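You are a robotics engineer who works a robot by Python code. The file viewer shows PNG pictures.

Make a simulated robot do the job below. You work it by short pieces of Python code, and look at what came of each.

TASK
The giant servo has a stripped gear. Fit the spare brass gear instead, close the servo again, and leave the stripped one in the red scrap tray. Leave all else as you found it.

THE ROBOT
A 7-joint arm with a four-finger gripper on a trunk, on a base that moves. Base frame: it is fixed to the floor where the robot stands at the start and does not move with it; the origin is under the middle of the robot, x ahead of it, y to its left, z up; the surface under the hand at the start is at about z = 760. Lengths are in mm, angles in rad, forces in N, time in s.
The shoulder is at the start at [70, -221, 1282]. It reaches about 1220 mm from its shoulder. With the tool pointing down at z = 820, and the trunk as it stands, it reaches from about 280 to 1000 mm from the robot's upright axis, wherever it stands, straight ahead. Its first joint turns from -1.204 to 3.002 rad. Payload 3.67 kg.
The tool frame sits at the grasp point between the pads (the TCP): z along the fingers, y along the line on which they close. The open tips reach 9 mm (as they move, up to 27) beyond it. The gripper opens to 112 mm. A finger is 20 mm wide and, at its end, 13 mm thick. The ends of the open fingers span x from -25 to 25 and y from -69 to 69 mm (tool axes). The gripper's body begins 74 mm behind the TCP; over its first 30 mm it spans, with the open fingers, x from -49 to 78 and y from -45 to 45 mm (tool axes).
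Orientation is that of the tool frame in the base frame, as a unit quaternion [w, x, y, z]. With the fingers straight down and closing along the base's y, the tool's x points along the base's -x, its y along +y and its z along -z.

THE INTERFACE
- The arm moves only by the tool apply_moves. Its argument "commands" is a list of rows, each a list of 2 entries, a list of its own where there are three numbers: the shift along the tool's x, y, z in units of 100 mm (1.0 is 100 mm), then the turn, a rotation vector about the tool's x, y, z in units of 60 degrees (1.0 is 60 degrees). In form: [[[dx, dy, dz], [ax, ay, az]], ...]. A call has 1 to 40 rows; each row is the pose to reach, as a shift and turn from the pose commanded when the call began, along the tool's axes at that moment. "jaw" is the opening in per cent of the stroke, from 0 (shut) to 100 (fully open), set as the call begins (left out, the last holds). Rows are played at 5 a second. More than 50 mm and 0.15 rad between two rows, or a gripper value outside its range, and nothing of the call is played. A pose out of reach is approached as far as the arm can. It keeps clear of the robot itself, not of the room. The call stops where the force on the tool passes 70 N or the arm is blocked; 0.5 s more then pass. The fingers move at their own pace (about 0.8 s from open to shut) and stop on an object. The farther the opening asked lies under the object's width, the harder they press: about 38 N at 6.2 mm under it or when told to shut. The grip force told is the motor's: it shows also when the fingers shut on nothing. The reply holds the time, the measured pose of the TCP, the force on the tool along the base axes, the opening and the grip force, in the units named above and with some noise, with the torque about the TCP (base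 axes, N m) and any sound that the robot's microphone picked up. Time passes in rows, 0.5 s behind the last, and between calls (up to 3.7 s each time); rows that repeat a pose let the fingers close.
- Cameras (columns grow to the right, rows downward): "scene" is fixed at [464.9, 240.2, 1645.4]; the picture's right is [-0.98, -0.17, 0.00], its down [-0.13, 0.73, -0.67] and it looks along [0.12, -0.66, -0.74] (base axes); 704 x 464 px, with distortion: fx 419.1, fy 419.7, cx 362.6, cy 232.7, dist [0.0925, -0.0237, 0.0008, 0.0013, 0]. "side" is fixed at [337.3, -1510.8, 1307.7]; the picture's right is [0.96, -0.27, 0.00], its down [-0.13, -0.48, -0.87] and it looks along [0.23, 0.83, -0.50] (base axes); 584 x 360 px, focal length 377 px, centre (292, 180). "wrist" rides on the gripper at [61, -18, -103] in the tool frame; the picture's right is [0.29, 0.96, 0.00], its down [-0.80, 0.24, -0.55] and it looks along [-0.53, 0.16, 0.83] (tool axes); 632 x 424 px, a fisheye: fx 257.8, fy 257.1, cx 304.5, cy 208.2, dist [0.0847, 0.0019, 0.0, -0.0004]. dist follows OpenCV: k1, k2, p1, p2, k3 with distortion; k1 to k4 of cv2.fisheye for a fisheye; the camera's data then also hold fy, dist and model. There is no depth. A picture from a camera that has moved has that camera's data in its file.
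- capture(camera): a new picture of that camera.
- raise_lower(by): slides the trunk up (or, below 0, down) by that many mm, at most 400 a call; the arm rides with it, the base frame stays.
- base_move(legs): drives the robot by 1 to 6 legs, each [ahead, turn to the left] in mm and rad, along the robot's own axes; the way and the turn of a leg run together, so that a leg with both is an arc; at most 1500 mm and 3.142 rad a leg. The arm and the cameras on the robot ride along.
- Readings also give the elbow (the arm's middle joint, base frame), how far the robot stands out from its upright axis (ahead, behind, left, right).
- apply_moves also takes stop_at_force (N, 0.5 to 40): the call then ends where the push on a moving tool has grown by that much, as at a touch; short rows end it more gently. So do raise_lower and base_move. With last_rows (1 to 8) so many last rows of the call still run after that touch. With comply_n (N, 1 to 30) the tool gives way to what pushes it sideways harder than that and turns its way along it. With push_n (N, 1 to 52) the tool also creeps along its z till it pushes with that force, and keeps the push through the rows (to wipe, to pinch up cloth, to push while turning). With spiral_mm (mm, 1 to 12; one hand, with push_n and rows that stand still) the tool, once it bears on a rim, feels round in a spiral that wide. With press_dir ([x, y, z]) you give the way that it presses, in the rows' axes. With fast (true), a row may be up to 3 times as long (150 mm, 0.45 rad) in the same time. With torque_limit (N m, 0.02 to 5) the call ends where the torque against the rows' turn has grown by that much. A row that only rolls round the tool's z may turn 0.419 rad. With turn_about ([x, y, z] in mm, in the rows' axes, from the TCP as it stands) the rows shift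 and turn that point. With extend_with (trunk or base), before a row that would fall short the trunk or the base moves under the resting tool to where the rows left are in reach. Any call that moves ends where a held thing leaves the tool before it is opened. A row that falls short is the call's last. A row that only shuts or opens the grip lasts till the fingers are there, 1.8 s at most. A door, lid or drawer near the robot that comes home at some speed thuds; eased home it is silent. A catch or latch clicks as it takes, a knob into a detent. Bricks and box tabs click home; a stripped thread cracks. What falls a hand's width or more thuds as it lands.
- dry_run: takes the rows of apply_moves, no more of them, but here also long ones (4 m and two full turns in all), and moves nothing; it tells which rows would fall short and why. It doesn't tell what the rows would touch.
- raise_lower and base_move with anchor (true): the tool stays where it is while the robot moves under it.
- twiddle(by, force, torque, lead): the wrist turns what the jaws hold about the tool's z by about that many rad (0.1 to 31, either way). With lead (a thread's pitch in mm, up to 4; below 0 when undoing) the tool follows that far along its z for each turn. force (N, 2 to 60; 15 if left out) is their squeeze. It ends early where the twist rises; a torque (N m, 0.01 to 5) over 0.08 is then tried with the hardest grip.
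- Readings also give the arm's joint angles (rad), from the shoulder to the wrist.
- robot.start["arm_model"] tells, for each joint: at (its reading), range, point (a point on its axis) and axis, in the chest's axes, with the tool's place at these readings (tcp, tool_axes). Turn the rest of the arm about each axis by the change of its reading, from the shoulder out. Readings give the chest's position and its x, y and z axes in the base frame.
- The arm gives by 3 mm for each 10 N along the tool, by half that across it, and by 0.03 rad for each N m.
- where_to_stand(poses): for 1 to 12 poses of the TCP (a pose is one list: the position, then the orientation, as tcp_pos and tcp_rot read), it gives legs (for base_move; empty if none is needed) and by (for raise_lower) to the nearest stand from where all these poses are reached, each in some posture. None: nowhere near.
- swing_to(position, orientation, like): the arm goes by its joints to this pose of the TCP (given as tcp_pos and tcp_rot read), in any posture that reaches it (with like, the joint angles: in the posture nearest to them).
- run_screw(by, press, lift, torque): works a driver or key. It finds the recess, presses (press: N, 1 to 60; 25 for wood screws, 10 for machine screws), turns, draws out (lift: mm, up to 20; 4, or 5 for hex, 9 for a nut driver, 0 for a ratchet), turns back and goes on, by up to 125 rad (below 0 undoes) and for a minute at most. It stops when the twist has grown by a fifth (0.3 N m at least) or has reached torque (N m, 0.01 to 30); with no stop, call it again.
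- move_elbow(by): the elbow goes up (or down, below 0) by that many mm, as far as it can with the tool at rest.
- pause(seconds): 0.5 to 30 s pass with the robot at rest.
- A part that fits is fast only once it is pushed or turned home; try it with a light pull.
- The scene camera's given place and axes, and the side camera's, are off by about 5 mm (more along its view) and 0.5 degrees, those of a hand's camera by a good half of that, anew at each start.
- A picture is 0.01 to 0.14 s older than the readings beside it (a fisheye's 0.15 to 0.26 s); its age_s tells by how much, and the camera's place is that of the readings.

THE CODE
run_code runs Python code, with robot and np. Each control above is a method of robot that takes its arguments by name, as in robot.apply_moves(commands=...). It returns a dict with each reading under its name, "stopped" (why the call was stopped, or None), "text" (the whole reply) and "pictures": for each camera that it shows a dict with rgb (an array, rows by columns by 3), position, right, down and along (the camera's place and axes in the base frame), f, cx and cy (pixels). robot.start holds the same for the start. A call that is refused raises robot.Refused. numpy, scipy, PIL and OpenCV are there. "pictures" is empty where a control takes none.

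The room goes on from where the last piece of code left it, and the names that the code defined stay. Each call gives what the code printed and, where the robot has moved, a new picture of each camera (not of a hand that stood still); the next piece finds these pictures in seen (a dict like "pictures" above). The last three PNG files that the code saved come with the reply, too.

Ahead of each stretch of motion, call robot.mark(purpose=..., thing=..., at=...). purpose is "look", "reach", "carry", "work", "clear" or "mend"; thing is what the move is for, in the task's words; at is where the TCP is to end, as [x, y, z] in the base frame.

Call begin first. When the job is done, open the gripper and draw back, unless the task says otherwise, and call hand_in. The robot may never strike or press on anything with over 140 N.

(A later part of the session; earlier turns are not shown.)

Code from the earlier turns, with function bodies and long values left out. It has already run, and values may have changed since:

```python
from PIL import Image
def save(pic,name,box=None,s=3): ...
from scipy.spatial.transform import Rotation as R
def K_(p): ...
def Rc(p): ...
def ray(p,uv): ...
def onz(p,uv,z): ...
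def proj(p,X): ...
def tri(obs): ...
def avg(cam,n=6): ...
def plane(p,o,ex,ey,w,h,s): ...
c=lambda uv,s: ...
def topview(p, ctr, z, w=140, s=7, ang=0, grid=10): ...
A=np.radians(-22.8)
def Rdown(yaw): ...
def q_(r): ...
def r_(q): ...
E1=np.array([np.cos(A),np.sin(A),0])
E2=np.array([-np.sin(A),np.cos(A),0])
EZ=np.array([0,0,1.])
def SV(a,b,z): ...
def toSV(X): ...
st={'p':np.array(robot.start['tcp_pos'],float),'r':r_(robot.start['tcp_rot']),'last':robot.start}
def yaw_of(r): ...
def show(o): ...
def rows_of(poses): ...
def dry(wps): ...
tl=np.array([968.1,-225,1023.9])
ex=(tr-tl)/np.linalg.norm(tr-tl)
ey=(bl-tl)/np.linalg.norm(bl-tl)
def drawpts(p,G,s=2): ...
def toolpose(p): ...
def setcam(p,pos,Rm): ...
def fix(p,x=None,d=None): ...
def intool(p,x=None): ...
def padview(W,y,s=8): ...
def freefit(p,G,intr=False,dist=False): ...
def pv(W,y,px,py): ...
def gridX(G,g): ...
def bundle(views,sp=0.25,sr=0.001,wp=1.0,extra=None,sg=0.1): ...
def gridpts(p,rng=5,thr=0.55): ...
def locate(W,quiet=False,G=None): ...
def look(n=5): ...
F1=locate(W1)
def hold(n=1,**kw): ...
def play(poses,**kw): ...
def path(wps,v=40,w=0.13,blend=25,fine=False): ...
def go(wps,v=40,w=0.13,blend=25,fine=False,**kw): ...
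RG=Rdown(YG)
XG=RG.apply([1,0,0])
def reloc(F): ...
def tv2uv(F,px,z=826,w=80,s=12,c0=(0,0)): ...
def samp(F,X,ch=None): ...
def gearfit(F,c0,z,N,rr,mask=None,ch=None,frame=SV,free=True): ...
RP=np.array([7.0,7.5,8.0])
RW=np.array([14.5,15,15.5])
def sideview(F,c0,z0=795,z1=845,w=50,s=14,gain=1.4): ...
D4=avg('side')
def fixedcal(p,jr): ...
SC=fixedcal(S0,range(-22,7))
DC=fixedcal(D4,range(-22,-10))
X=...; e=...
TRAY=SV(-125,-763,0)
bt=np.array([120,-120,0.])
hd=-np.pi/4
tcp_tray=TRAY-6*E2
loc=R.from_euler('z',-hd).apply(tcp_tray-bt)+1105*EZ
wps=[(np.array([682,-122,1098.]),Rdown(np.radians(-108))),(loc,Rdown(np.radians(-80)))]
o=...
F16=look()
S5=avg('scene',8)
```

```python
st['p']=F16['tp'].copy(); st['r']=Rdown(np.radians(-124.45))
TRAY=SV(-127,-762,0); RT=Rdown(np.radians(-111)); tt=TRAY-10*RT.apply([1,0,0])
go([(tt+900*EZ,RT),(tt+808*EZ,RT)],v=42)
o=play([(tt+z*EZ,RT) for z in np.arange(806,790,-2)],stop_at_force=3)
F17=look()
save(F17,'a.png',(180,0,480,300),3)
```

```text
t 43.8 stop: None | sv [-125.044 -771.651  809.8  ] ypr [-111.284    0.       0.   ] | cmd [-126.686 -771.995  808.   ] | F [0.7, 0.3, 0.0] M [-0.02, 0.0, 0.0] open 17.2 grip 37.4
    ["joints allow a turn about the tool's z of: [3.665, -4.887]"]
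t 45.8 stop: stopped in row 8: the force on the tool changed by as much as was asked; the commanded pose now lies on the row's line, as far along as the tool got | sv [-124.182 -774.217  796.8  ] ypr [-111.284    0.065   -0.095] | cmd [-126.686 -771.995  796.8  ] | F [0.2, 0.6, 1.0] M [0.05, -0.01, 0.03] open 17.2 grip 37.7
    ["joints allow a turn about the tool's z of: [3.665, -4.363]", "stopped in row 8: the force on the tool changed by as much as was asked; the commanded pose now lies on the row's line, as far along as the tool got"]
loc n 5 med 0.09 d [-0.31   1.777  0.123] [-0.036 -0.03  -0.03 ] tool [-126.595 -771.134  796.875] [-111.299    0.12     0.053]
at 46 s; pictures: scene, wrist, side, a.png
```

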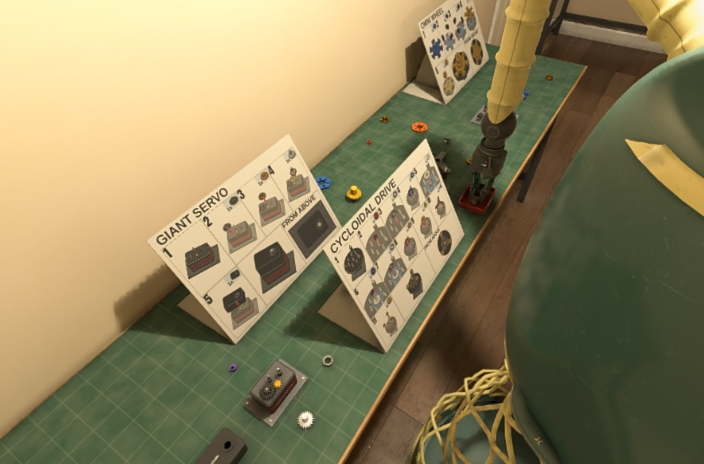

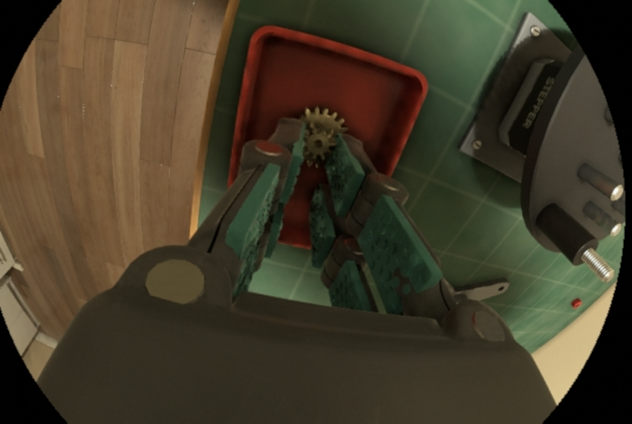

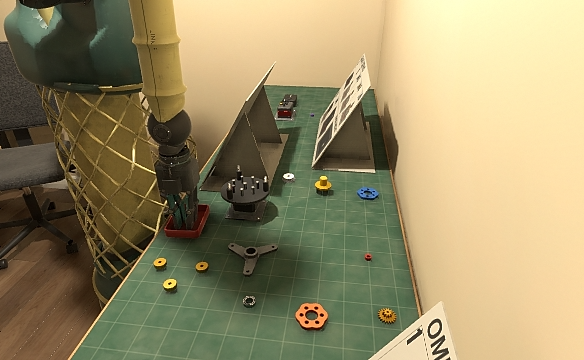

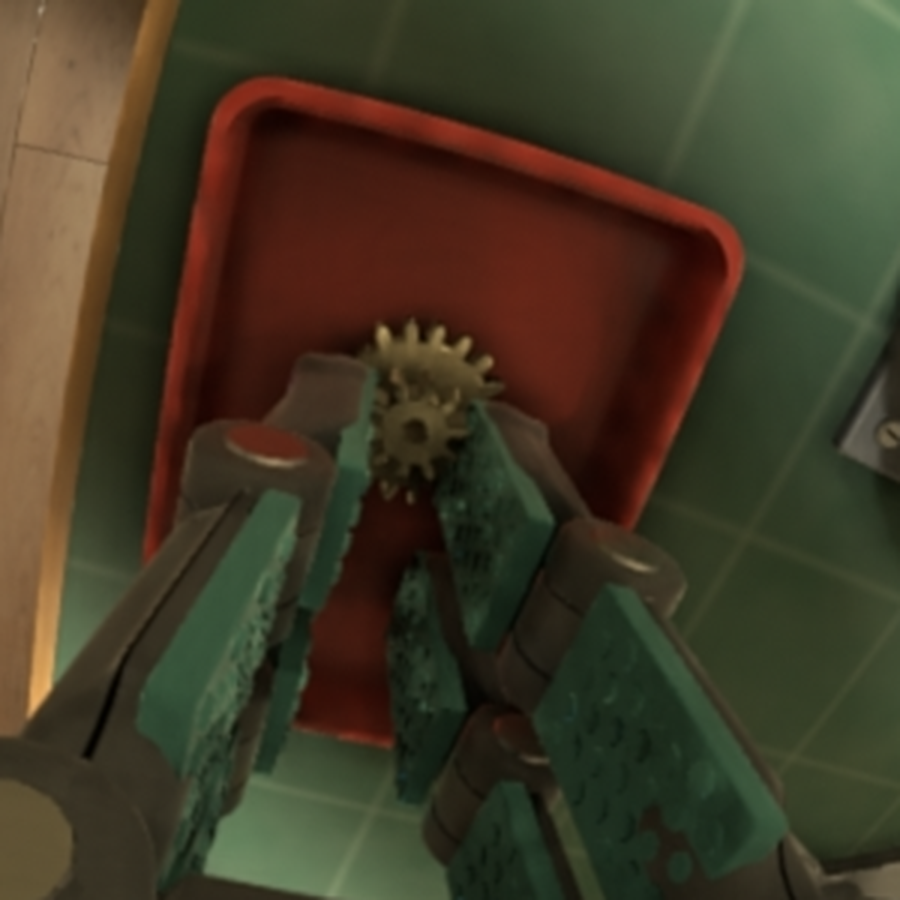

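```python
BR=SV(324.5,-985,0)
p0=st['p'].copy()
robot.mark(purpose='clear',thing='stripped gear',at=list(p0+40*EZ))
play([(p0+h*EZ,RT) for h in (0,0,3,16,42)],jaw=24)
robot.mark(purpose='reach',thing='spare brass gear',at=list(BR-18*XG+795*EZ))
wps=[(SV(-100,-820,885),Rdown(np.radians(-116))),(SV(160,-950,890),Rdown(np.radians(-130)))]
dry(wps)
o=go(wps,v=42,blend=40); print(o['joint angles'],o['elbow'])
if not o['stopped']:
    o=robot.base_move(legs=[[0,0.83]],anchor=True); print(o['text']); show(o)
F18=look()
Image.fromarray(topview(F18,BR,772.6,60,12,A)).save('a.png')
```

```text
t 47.5 stop: None | sv [-124.05  -772.209  838.9  ] ypr [-110.682    0.094    0.065] | cmd [-126.686 -771.995  838.8  ] | F [0.6, 0.2, 0.5] M [0.01, -0.01, 0.0] open 26.7 grip 0.1
    ["joints allow a turn about the tool's z of: [4.887, -6.283]"]
every row is in reach
t 50.0 stop: None | sv [ 162.488 -952.455  890.   ] ypr [-130.049   -0.152    0.056] | cmd [ 160. -950.  890.] | F [-0.2, 0.4, -1.2] M [-0.03, 0.01, -0.01] open 26.7 grip 0.0
    ["joints allow a turn about the tool's z of: [2.269, -4.887]"]
[1.965, 0.333, 0.154, 1.244, -0.403, -0.752, 1.541] [235.6, -772.1, 1438.7]
time_s: 57.7
tcp_pos: [488.4, -1022.9, 890.1]
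tcp_rot: [0.0, 0.905, 0.425, 0.001]
contact_force: [0.2, -0.3, 0.1]
moment: [0.0, 0.03, -0.01]
opening: 26.7
grasp_force: 0.1
joint angles: [2.826, 0.965, -0.997, 1.66, -0.363, -0.494, 1.382]
elbow: [330.0, -776.4, 1533.3]
trunk travel left (down, up): [-729.0, 111.0]
robot x, y, heading: [123.8, -120.0, 0.052]
stands out: [385.0, 280.0, 301.0, 989.0]
chest position: [124.6, -152.4, 1283.1]
chest axes: [[0.9986, 0.0536, -0.0002], [-0.0536, 0.9983, 0.025], [0.0016, -0.025, 0.9997]]
t 57.7 stop: None | sv [ 162.919 -952.708  890.1  ] ypr [-129.689    0.104    0.049] | cmd [ 160. -950.  890.] | F [0.2, -0.3, 0.1] M [0.0, 0.03, -0.01] open 26.7 grip 0.1
loc n 37 med 0.09 d [-0.803  2.653  0.181] [ 0.014 -0.075 -0.081] tool [ 159.492 -949.97   890.42 ] [-129.666    0.209    0.049]
at 58 s; pictures: scene, wrist, side, a.png
```

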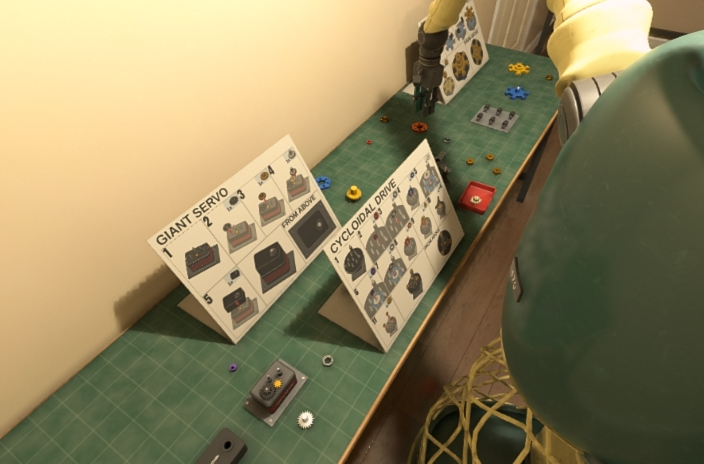

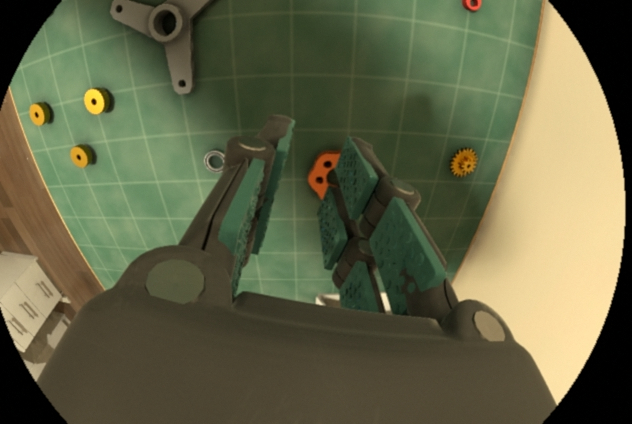

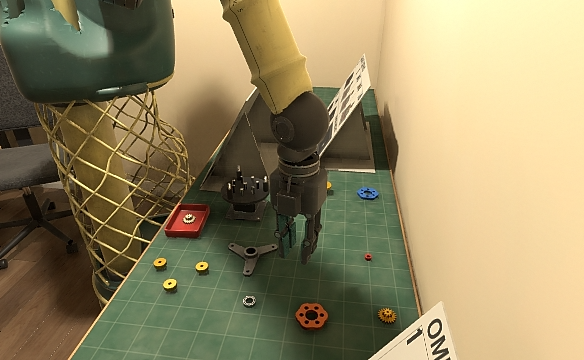

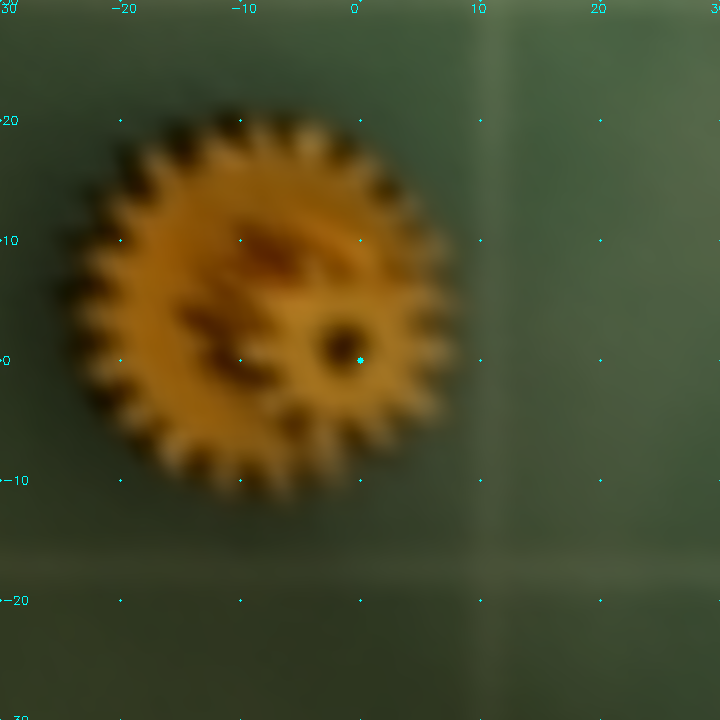

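```python
print(gearfit(F18,(323.1,-984),772.6,10,RP,ch=(1,0,0)),gearfit(F18,(323.1,-984),763.5,20,RW,lambda t:(t>30)&(t<280),ch=(1,0,0)))
st['p']=F18['tp'].copy(); st['r']=Rdown(np.radians(-129.67))
BR=SV(323.1,-984,0); RB=Rdown(np.radians(-130.8)); XB=RB.apply([1,0,0])
wps=[(BR-18*XB+850*EZ,RB),(BR-18*XB+812*EZ,RB)]
dry(wps+[(BR-18*XB+793*EZ,RB)])
o=go(wps,v=36,blend=30,fine=True); print(o['joint angles'],o['elbow'],o['chest position'])
F19=look()
Image.fromarray(np.hstack([topview(F19,BR,772.6,60,12,A),topview(F19,BR,763.5,60,12,A)])).save('a.png')
print(gearfit(F19,(323.1,-984),772.6,10,RP,ch=(1,0,0)),gearfit(F19,(323.1,-984),763.5,20,RW,lambda t:(t<120)|(t>200),ch=(1,0,0)))
```

```text
(array([ 323.296, -984.181]), np.float64(1.57), np.float64(0.47)) (array([ 323.756, -984.459]), np.float64(2.29), np.float64(0.53))
every row is in reach
t 60.1 stop: None | sv [  334.163 -1003.193   796.9  ] ypr [-130.354    0.008    0.256] | cmd [  317.538 -1001.119   812.   ] | F [0.6, -0.6, 0.3] M [0.07, 0.02, 0.01] open 26.7 grip 0.2
    ["joints allow a turn about the tool's z of: [2.094, -4.538]"]
[2.239, 1.127, -0.431, 1.112, -0.305, -0.712, 1.391] [416.1, -804.7, 1383.4] [126.6, -177.8, 1284.9]
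loc n 11 med 0.20 d [-2.851  4.923 -1.519] [ 0.171 -0.073 -0.066] tool [  329.255 -1000.958   796.055] [-130.484    0.138    0.226]
(array([ 322.209, -983.341]), np.float64(25.29), np.float64(0.24)) (array([ 323.074, -982.858]), np.float64(10.5), np.float64(0.25))
at 60 s; pictures: scene, wrist, side, a.png
```

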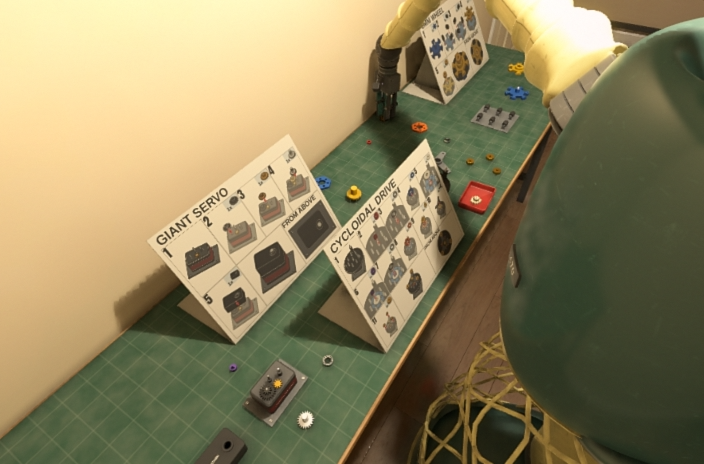

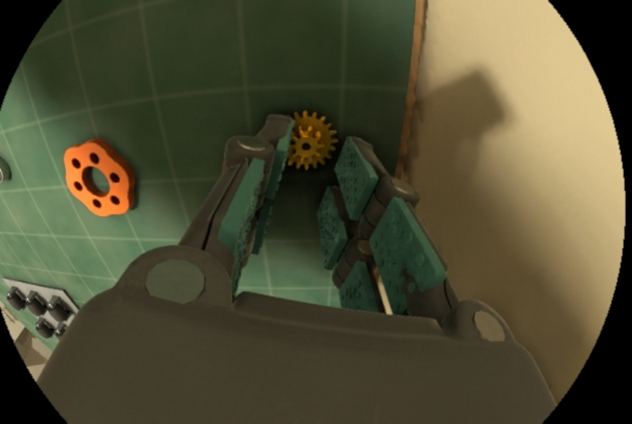

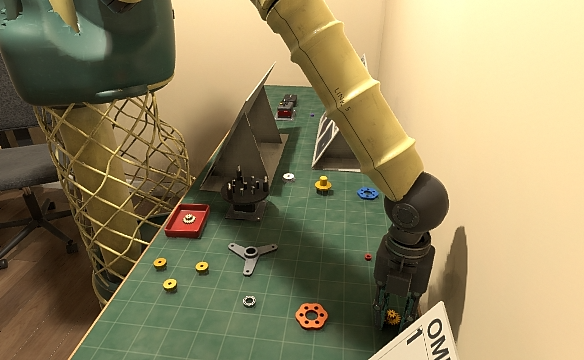

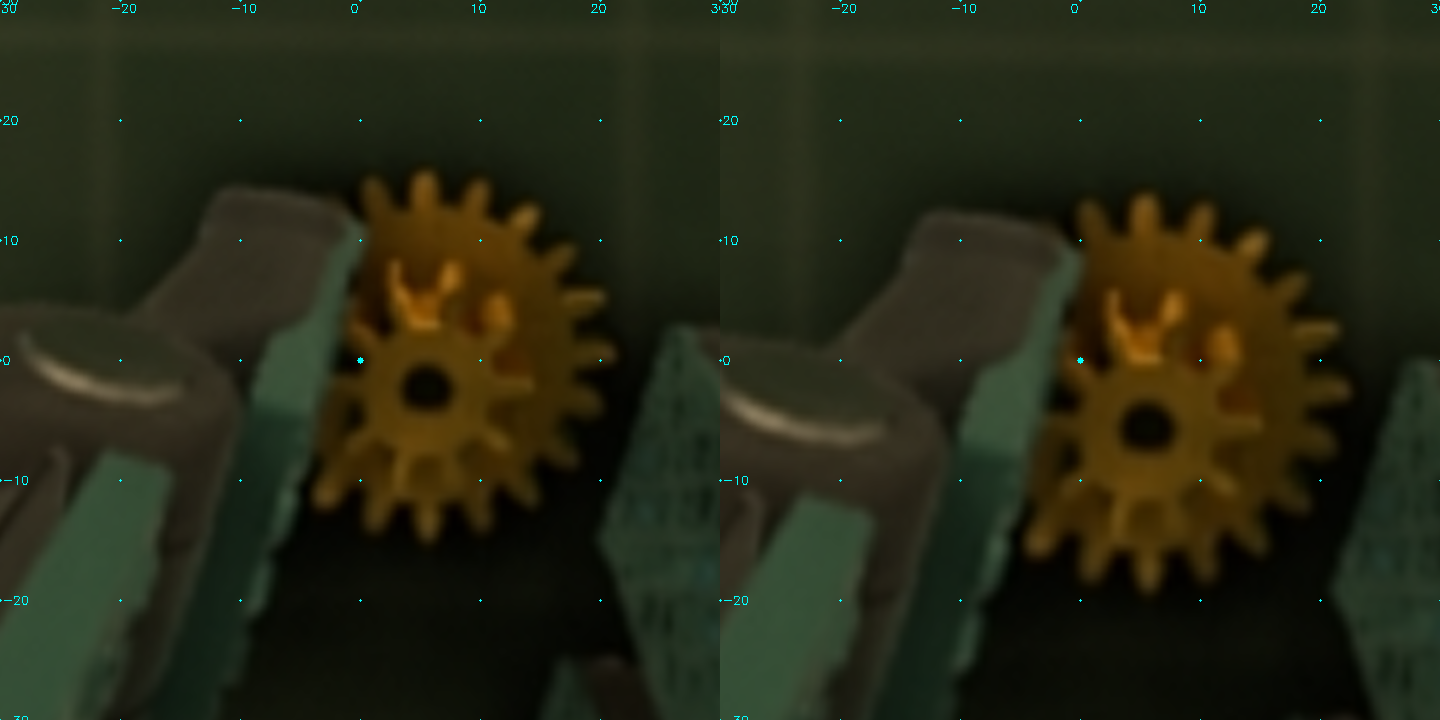

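```python
print(st['last']['text'])
o=robot.pause(seconds=0.8); print(o['text']); show(o)
F20=look()
Image.fromarray(np.hstack([topview(F20,BR,772.6,60,12,A),topview(F20,BR,763.5,60,12,A)])).save('a.png')
```

```text
time_s: 60.1
tcp_pos: [626.7, -1135.8, 796.9]
tcp_rot: [0.002, 0.908, 0.42, 0.001]
contact_force: [0.6, -0.6, 0.3]
moment: [0.07, 0.02, 0.01]
opening: 26.7
grasp_force: 0.2
joint angles: [2.239, 1.127, -0.431, 1.112, -0.305, -0.712, 1.391]
elbow: [416.1, -804.7, 1383.4]
joints allow a turn about the tool's z of: [2.094, -4.538]
trunk travel left (down, up): [-729.0, 111.0]
robot x, y, heading: [123.8, -120.1, 0.052]
stands out: [517.0, 280.0, 302.0, 1110.0]
chest position: [126.6, -177.8, 1284.9]
chest axes: [[0.9986, 0.0535, -0.0004], [-0.0535, 0.9976, 0.0442], [0.0027, -0.0441, 0.999]]
time_s: 61.0
tcp_pos: [627.5, -1140.9, 800.1]
tcp_rot: [0.005, 0.908, 0.419, 0.001]
contact_force: [-0.7, -0.5, -0.8]
mean force: [-0.36, 0.25, 0.38]
moment: [0.03, -0.03, 0.02]
opening: 26.7
grasp_force: 0.0
joint angles: [2.248, 1.126, -0.44, 1.108, -0.304, -0.71, 1.391]
elbow: [414.0, -804.6, 1388.0]
trunk travel left (down, up): [-729.0, 111.0]
robot x, y, heading: [123.7, -120.1, 0.052]
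stands out: [516.0, 280.0, 302.0, 1113.0]
chest position: [126.5, -178.0, 1284.8]
chest axes: [[0.9986, 0.0534, -0.0003], [-0.0534, 0.9976, 0.0444], [0.0027, -0.0443, 0.999]]
t 61.0 stop: None | sv [  336.877 -1007.584   800.1  ] ypr [-130.458   -0.136    0.568] | cmd [  317.538 -1001.119   812.   ] | F [-0.7, -0.5, -0.8] M [0.03, -0.03, 0.02] open 26.7 grip 0.0
    ['mean force: [-0.36, 0.25, 0.38]']
loc n 13 med 0.09 d [-0.911  3.26  -1.03 ] [ 0.29  -0.013  0.142] tool [  332.595 -1004.791   800.306] [-130.439   -0.068    0.472]
at 61 s; pictures: scene, wrist, side, a.png
```

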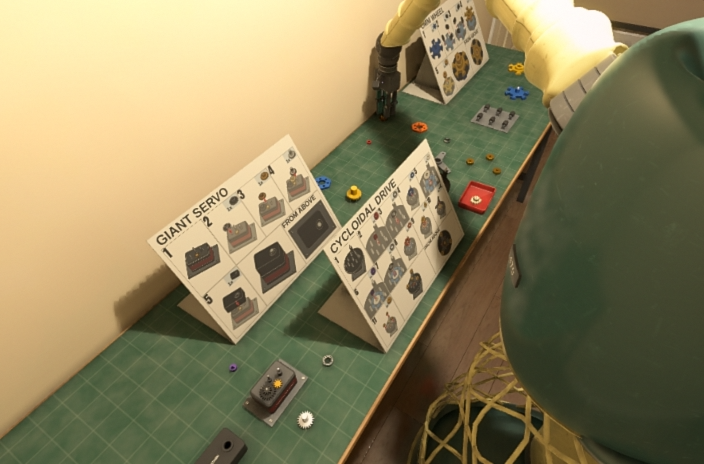

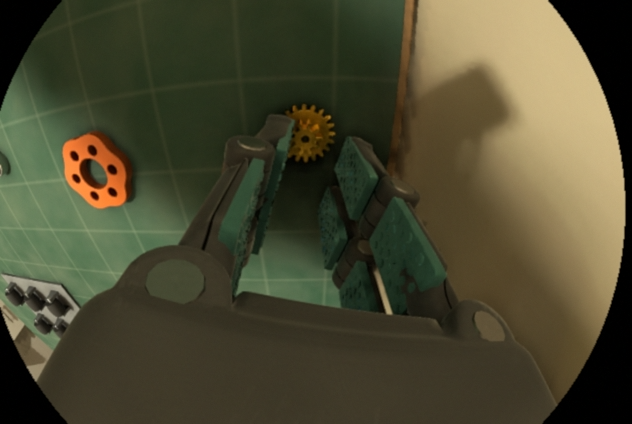

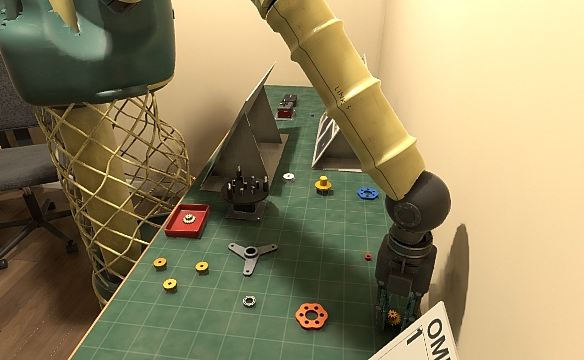

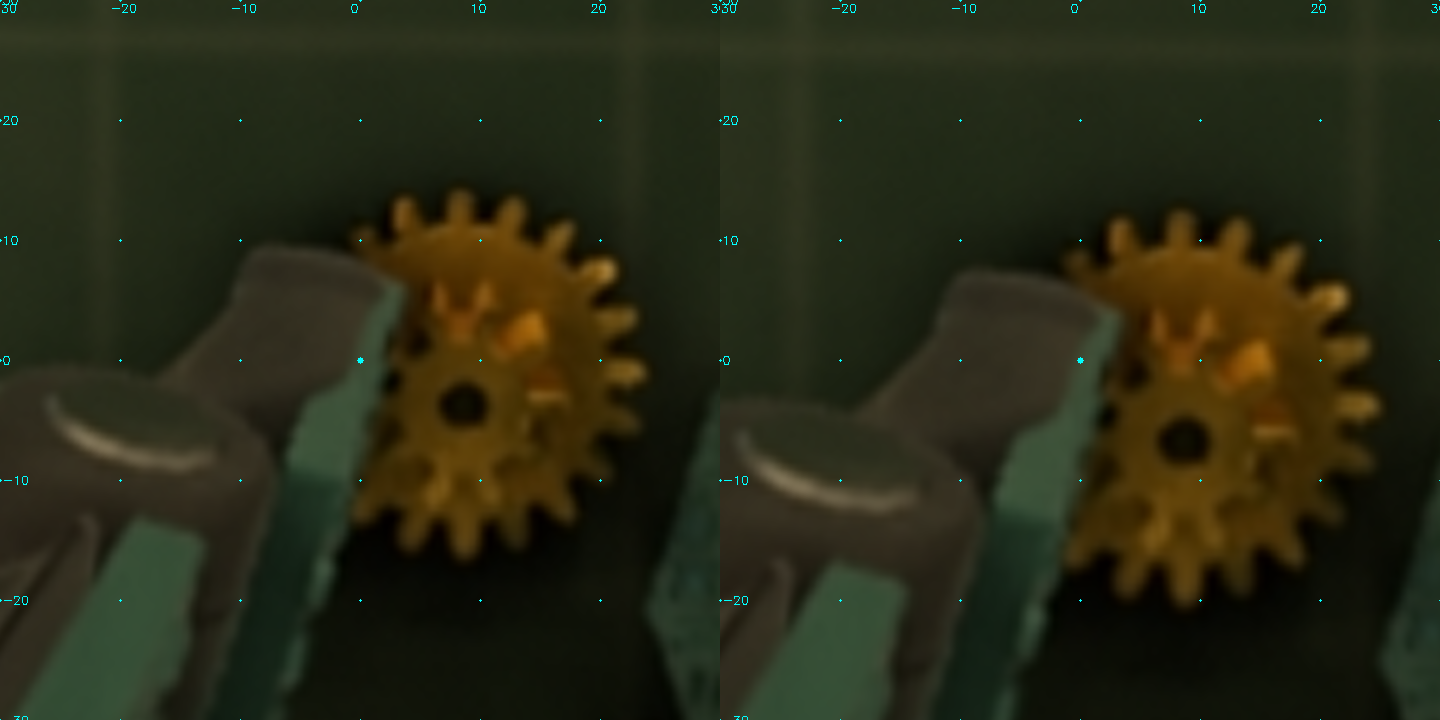

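```python
am=robot.start['arm_model']
def fk(o):
    q=np.array(o['joint angles'])-am['at']; p=np.array(am['tcp']); M=np.array(am['tool_axes']).T
    for i in range(6,-1,-1):
        r=R.from_rotvec(np.array(am['axis'][i])*q[i]); p=r.apply(p-am['point'][i])+am['point'][i]; M=r.as_matrix()@M
    C=np.array(o['chest axes']).T
    return C@p+o['chest position'],np.degrees(yaw_of(R.from_matrix(C@M)))
print(fk(st['last']),F20['tp'])
cw=gearfit(F20,(331.6,-988),763.5,20,RW,lambda t:(t<115)|(t>245),ch=(1,0,0)); print(cw,gearfit(F20,(331.6,-988),772.6,10,RP,ch=(1,0,0),free=False))
BR=SV(*cw[0],0); RB=Rdown(np.radians(-130.4)); XB=RB.apply([1,0,0])
st['p']=F20['tp'].copy(); st['r']=F20['tr']
robot.mark(purpose='mend',thing='spare brass gear',at=list(BR-18*XB+797*EZ))
o=go([(BR-18*XB+797*EZ,RB)],v=4,fine=True,stop_at_force=5); print(o['text'])
F21=look()
Image.fromarray(np.hstack([topview(F21,BR,772.6,60,12,A),topview(F21,BR,763.5,60,12,A)])).save('a.png')
```

```text
(array([  627.213, -1140.3  ,   800.993]), array([-130.523,   -0.185,    0.667])) [  624.635 -1136.665   800.306]
(array([ 331.646, -988.036]), np.float64(1.07), np.float64(0.62)) (array([ 331.6, -988. ]), np.float64(4.1), np.float64(0.15))
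t 62.8 stop: None | sv [  330.924 -1010.195   807.5  ] ypr [-130.461   -0.432    0.936] | cmd [  326.203 -1005.194   797.   ] | F [-0.1, -0.2, 0.4] M [-0.03, 0.0, -0.01] open 26.7 grip 0.1
    ["joints allow a turn about the tool's z of: [2.094, -4.538]"]
time_s: 62.8
tcp_pos: [621.0, -1141.0, 807.5]
tcp_rot: [0.009, 0.908, 0.419, 0.0]
contact_force: [-0.1, -0.2, 0.4]
moment: [-0.03, 0.0, -0.01]
opening: 26.7
grasp_force: 0.1
joint angles: [2.285, 1.115, -0.485, 1.131, -0.293, -0.696, 1.382]
elbow: [412.5, -801.4, 1398.4]
joints allow a turn about the tool's z of: [2.094, -4.538]
trunk travel left (down, up): [-729.0, 111.0]
robot x, y, heading: [123.8, -120.1, 0.052]
stands out: [510.0, 280.0, 302.0, 1113.0]
chest position: [126.1, -179.0, 1285.6]
chest axes: [[0.9986, 0.0535, -0.0003], [-0.0534, 0.9976, 0.045], [0.0027, -0.0449, 0.999]]
loc n 13 med 0.07 d [-0.607  1.534 -1.924] [ 0.05   0.05  -0.009] tool [  329.051 -1009.769   807.589] [-130.47    -0.312    1.019]
at 63 s; pictures: scene, wrist, side, a.png
```

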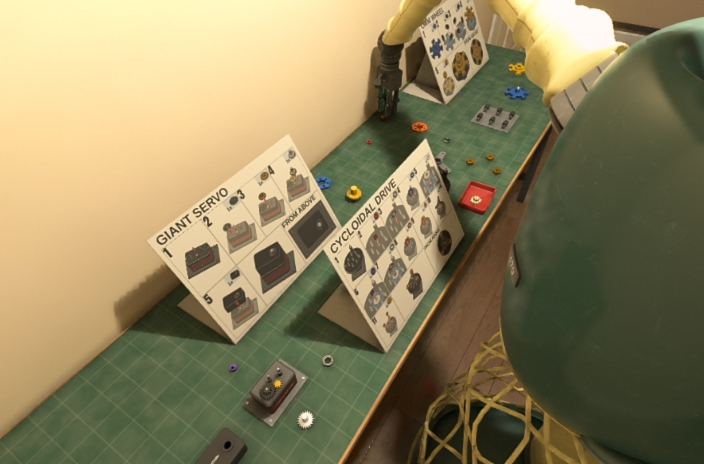

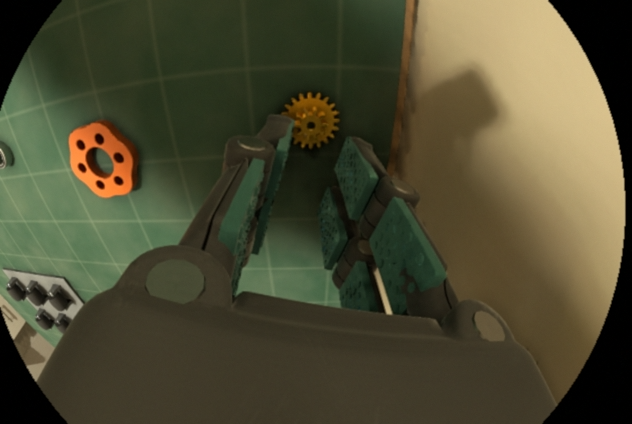

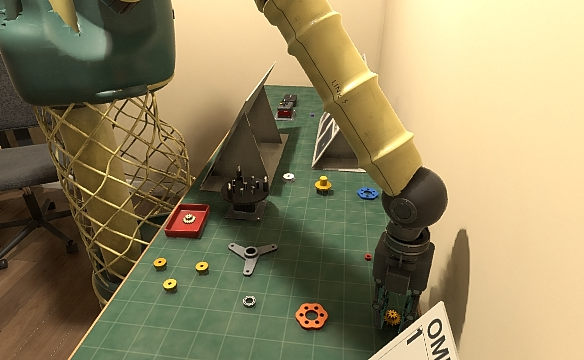

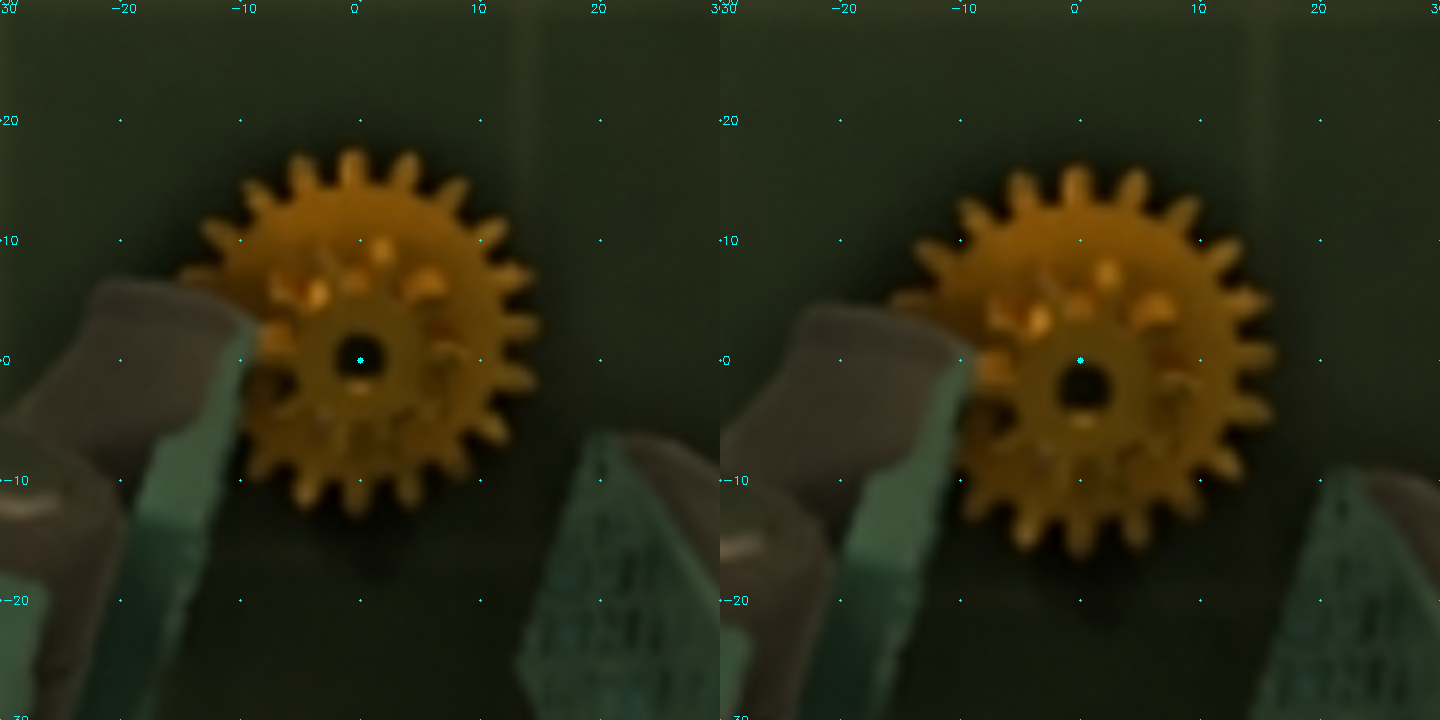

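```python
for i in range(2):
    o=robot.pause(seconds=1.5); show(o); print(o['joint angles'],o['chest position'],o['chest axes'][1],o['robot x, y, heading'])
    F22=look(3)
save(avg('side',2),'a.png',(0,0,460,360),3)
```

```text
t 64.3 stop: None | sv [  326.398 -1009.494   807.8  ] ypr [-130.458   -0.088    0.464] | cmd [  326.203 -1005.194   797.   ] | F [0.3, -0.5, 0.9] M [0.01, 0.0, 0.0] open 26.7 grip 0.0
    ['mean force: [-0.05, 0.12, 0.2]']
[2.292, 1.114, -0.494, 1.14, -0.288, -0.702, 1.379] [126.0, -179.1, 1285.6] [-0.0534, 0.9976, 0.0451] [123.8, -120.1, 0.052]
loc n 13 med 0.08 d [-2.004  1.101  0.085] [ 0.04   0.096 -0.057] tool [  324.27  -1007.963   807.63 ] [-130.526   -0.122    0.353]
t 65.8 stop: None | sv [  323.868 -1007.087   808.4  ] ypr [-130.818   -0.104   -0.048] | cmd [  326.203 -1005.194   797.   ] | F [0.6, 0.1, 0.3] M [0.04, -0.02, 0.03] open 26.7 grip 0.1
    ['mean force: [0.08, 0.39, 0.02]']
[2.295, 1.112, -0.501, 1.147, -0.283, -0.705, 1.381] [126.0, -178.6, 1285.6] [-0.0536, 0.9976, 0.0447] [123.8, -120.1, 0.052]
loc n 16 med 0.23 d [0.307 1.333 2.058] [-0.184 -0.462  0.295] tool [  321.44  -1006.133   808.819] [-130.606    0.072    0.359]
at 66 s; pictures: scene, wrist, side, a.png
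```

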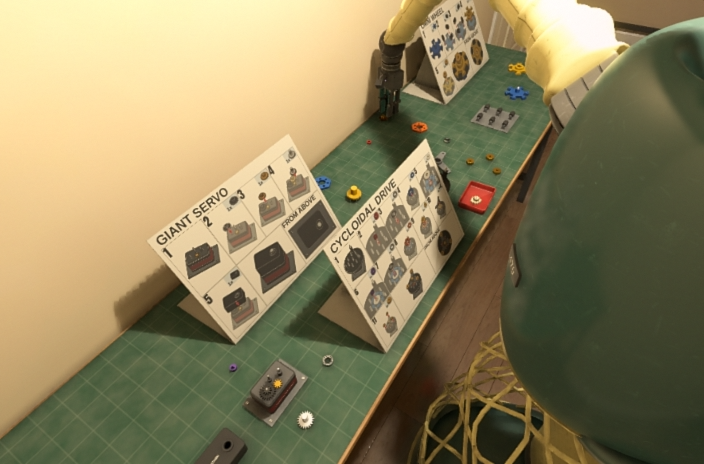

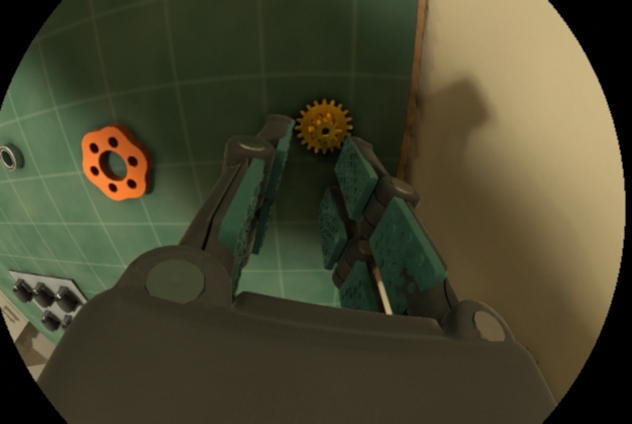

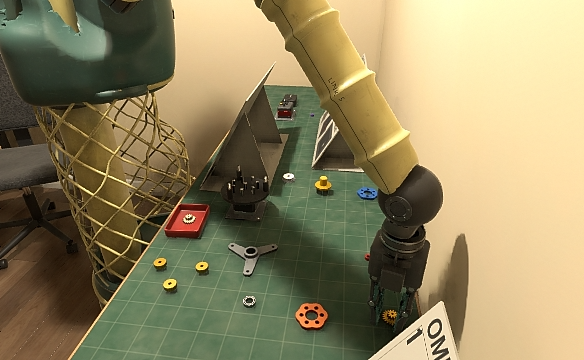

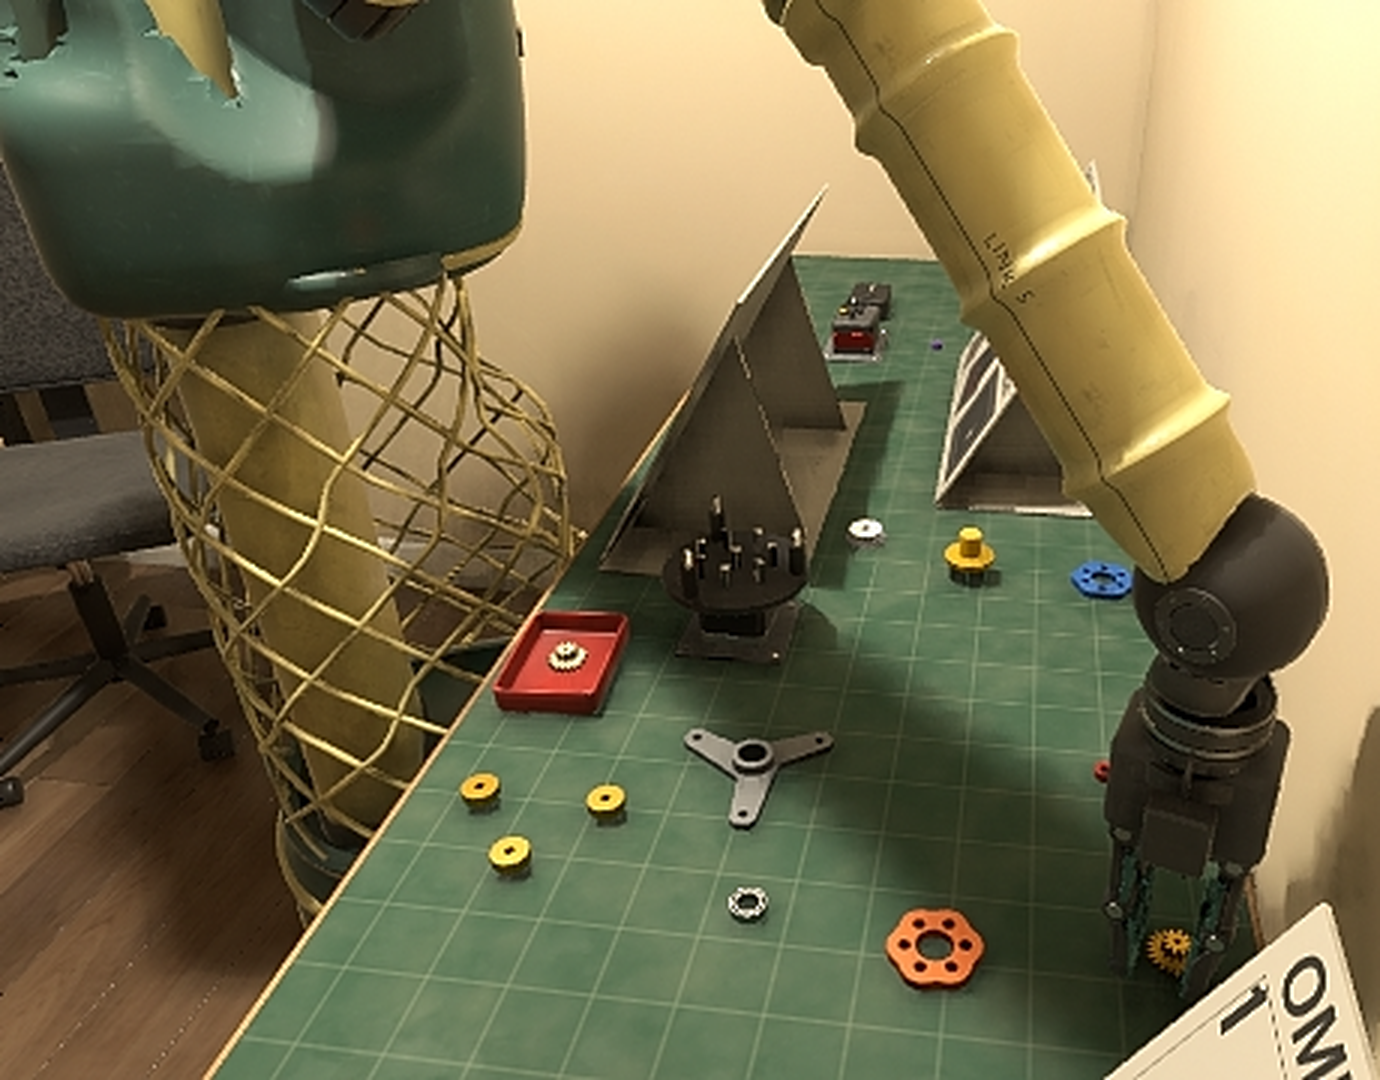

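```python
# best estimate of the true commanded pose
dR=F20['tr'].inv()*RB
st['p']=SV(311.1,-1001.5,808.7); st['r']=Rdown(np.radians(-130.8))*dR
robot.mark(purpose='reach',thing='spare brass gear',at=list(BR-18*XB+795*EZ))
p0=st['p'].copy(); d=7.1*E1-0.3*E2
RBc=st['r']
o=play([(p0+d*.6-2*EZ,RBc),(p0+d*.85-6*EZ,RBc),(p0+d*.95-10.5*EZ,RBc),(p0+d-13*EZ,RBc),(p0+d-13.6*EZ,RBc)],stop_at_force=5)
F23=look()
print('gear in tool',F23['tr'].inv().apply(BR+772.6*EZ-F23['tp']))
Image.fromarray(np.hstack([topview(F23,BR,772.6,60,12,A),topview(F23,BR,763.5,60,12,A)])).save('a.png')
```

```text
t 67.3 stop: None | sv [  326.289 -1006.395   792.6  ] ypr [-130.818    0.095   -0.208] | cmd [  318.2 -1001.8   795.1] | F [1.1, -0.7, 0.8] M [0.03, -0.01, 0.0] open 26.7 grip 0.1
    ["joints allow a turn about the tool's z of: [2.094, -4.538]"]
loc n 12 med 0.07 d [-1.246  1.974 -0.296] [ 0.11   0.014 -0.043] tool [  323.945 -1005.247   792.864] [-130.92     0.147   -0.276]
gear in tool [18.7    2.064 20.302]
at 67 s; pictures: scene, wrist, side, a.png
```

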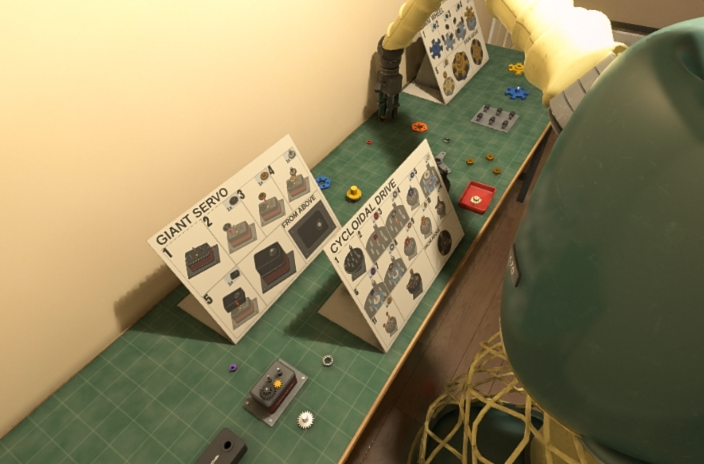

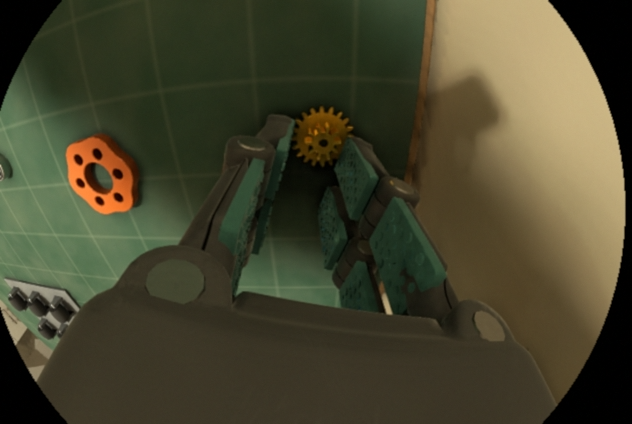

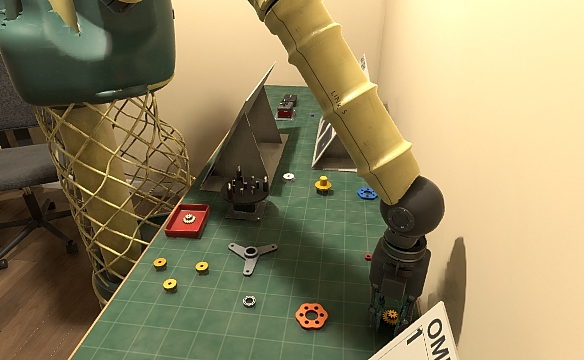

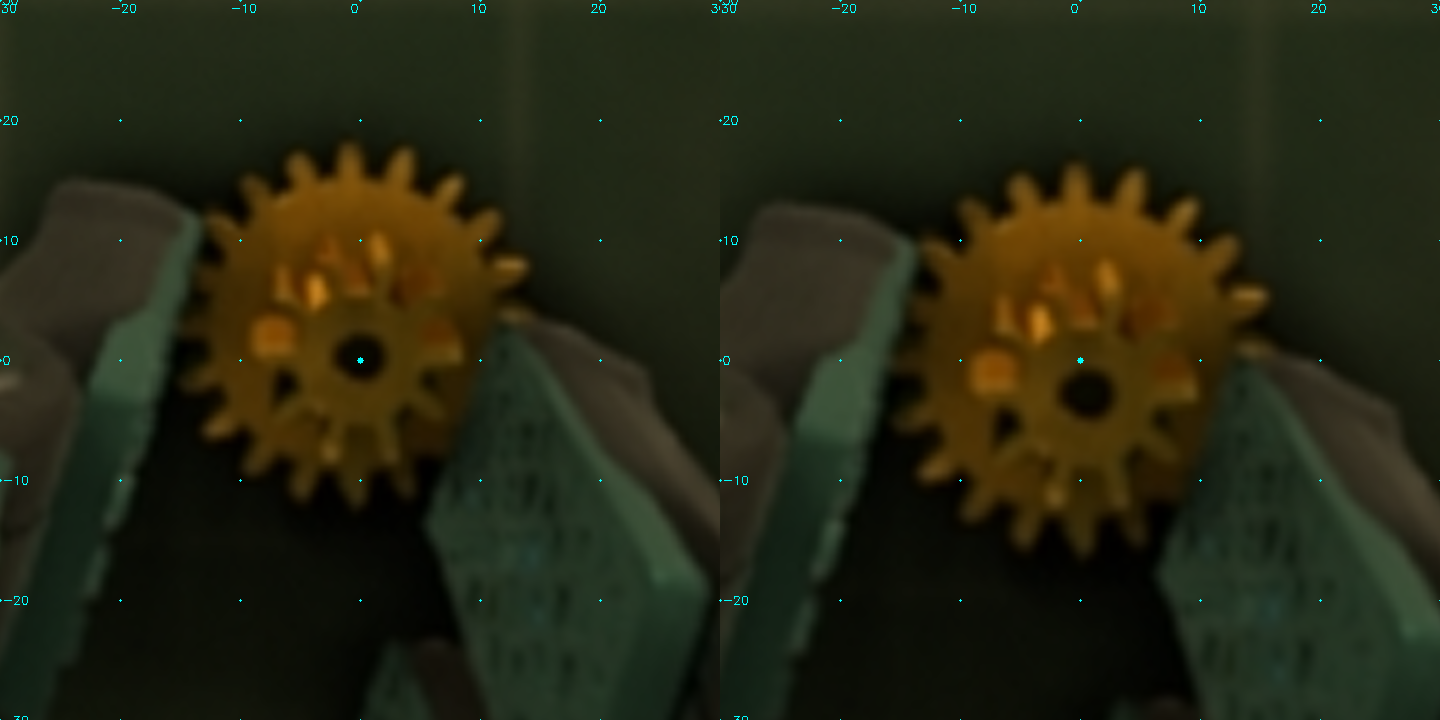

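```python
o=play([(st['p']+3.3*RB.apply([0,1,0])+1.9*EZ,RBc)])
F24=look(3)
g=F24['tr'].inv().apply(BR+772.6*EZ-F24['tp']); print('gear in tool',g)
if 16<g[0]<20.5 and abs(g[1])<2.5 and 20.8<g[2]<23.2:
    o=hold(2,jaw=0)
    F25=look()
    save(F25,'a.png',(220,20,420,220),5)
    print(F25['tr'].inv().apply(BR+772.6*EZ-F25['tp']))
```

```text
t 67.9 stop: None | sv [  328.553 -1007.395   795.8  ] ypr [-130.818   -0.009   -0.256] | cmd [  321.346 -1002.798   797.   ] | F [0.5, -0.4, -0.5] M [-0.01, 0.0, 0.03] open 26.7 grip 0.0
    ["joints allow a turn about the tool's z of: [2.094, -4.538]"]
loc n 12 med 0.08 d [-2.407  3.576 -1.205] [ 0.124 -0.111 -0.099] tool [  325.688 -1005.255   794.795] [-130.898    0.098   -0.226]
gear in tool [18.18   0.402 22.225]
t 68.7 stop: None | sv [  329.112 -1006.401   795.9  ] ypr [-130.458    0.2     -0.16 ] | cmd [  321.346 -1002.798   797.   ] | F [0.2, -1.1, -0.2] M [-0.02, 0.03, 0.02] open 17.5 grip 37.7
    ['mean force: [-0.35, -0.08, 0.41]', "joints allow a turn about the tool's z of: [2.094, -4.538]"]
loc n 12 med 0.08 d [-1.332  1.563  0.345] [ 0.016  0.007 -0.098] tool [  325.553 -1004.98    794.872] [-130.632    0.368   -0.292]
[17.852  0.726 22.384]
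at 69 s; pictures: scene, wrist, side, a.png
```

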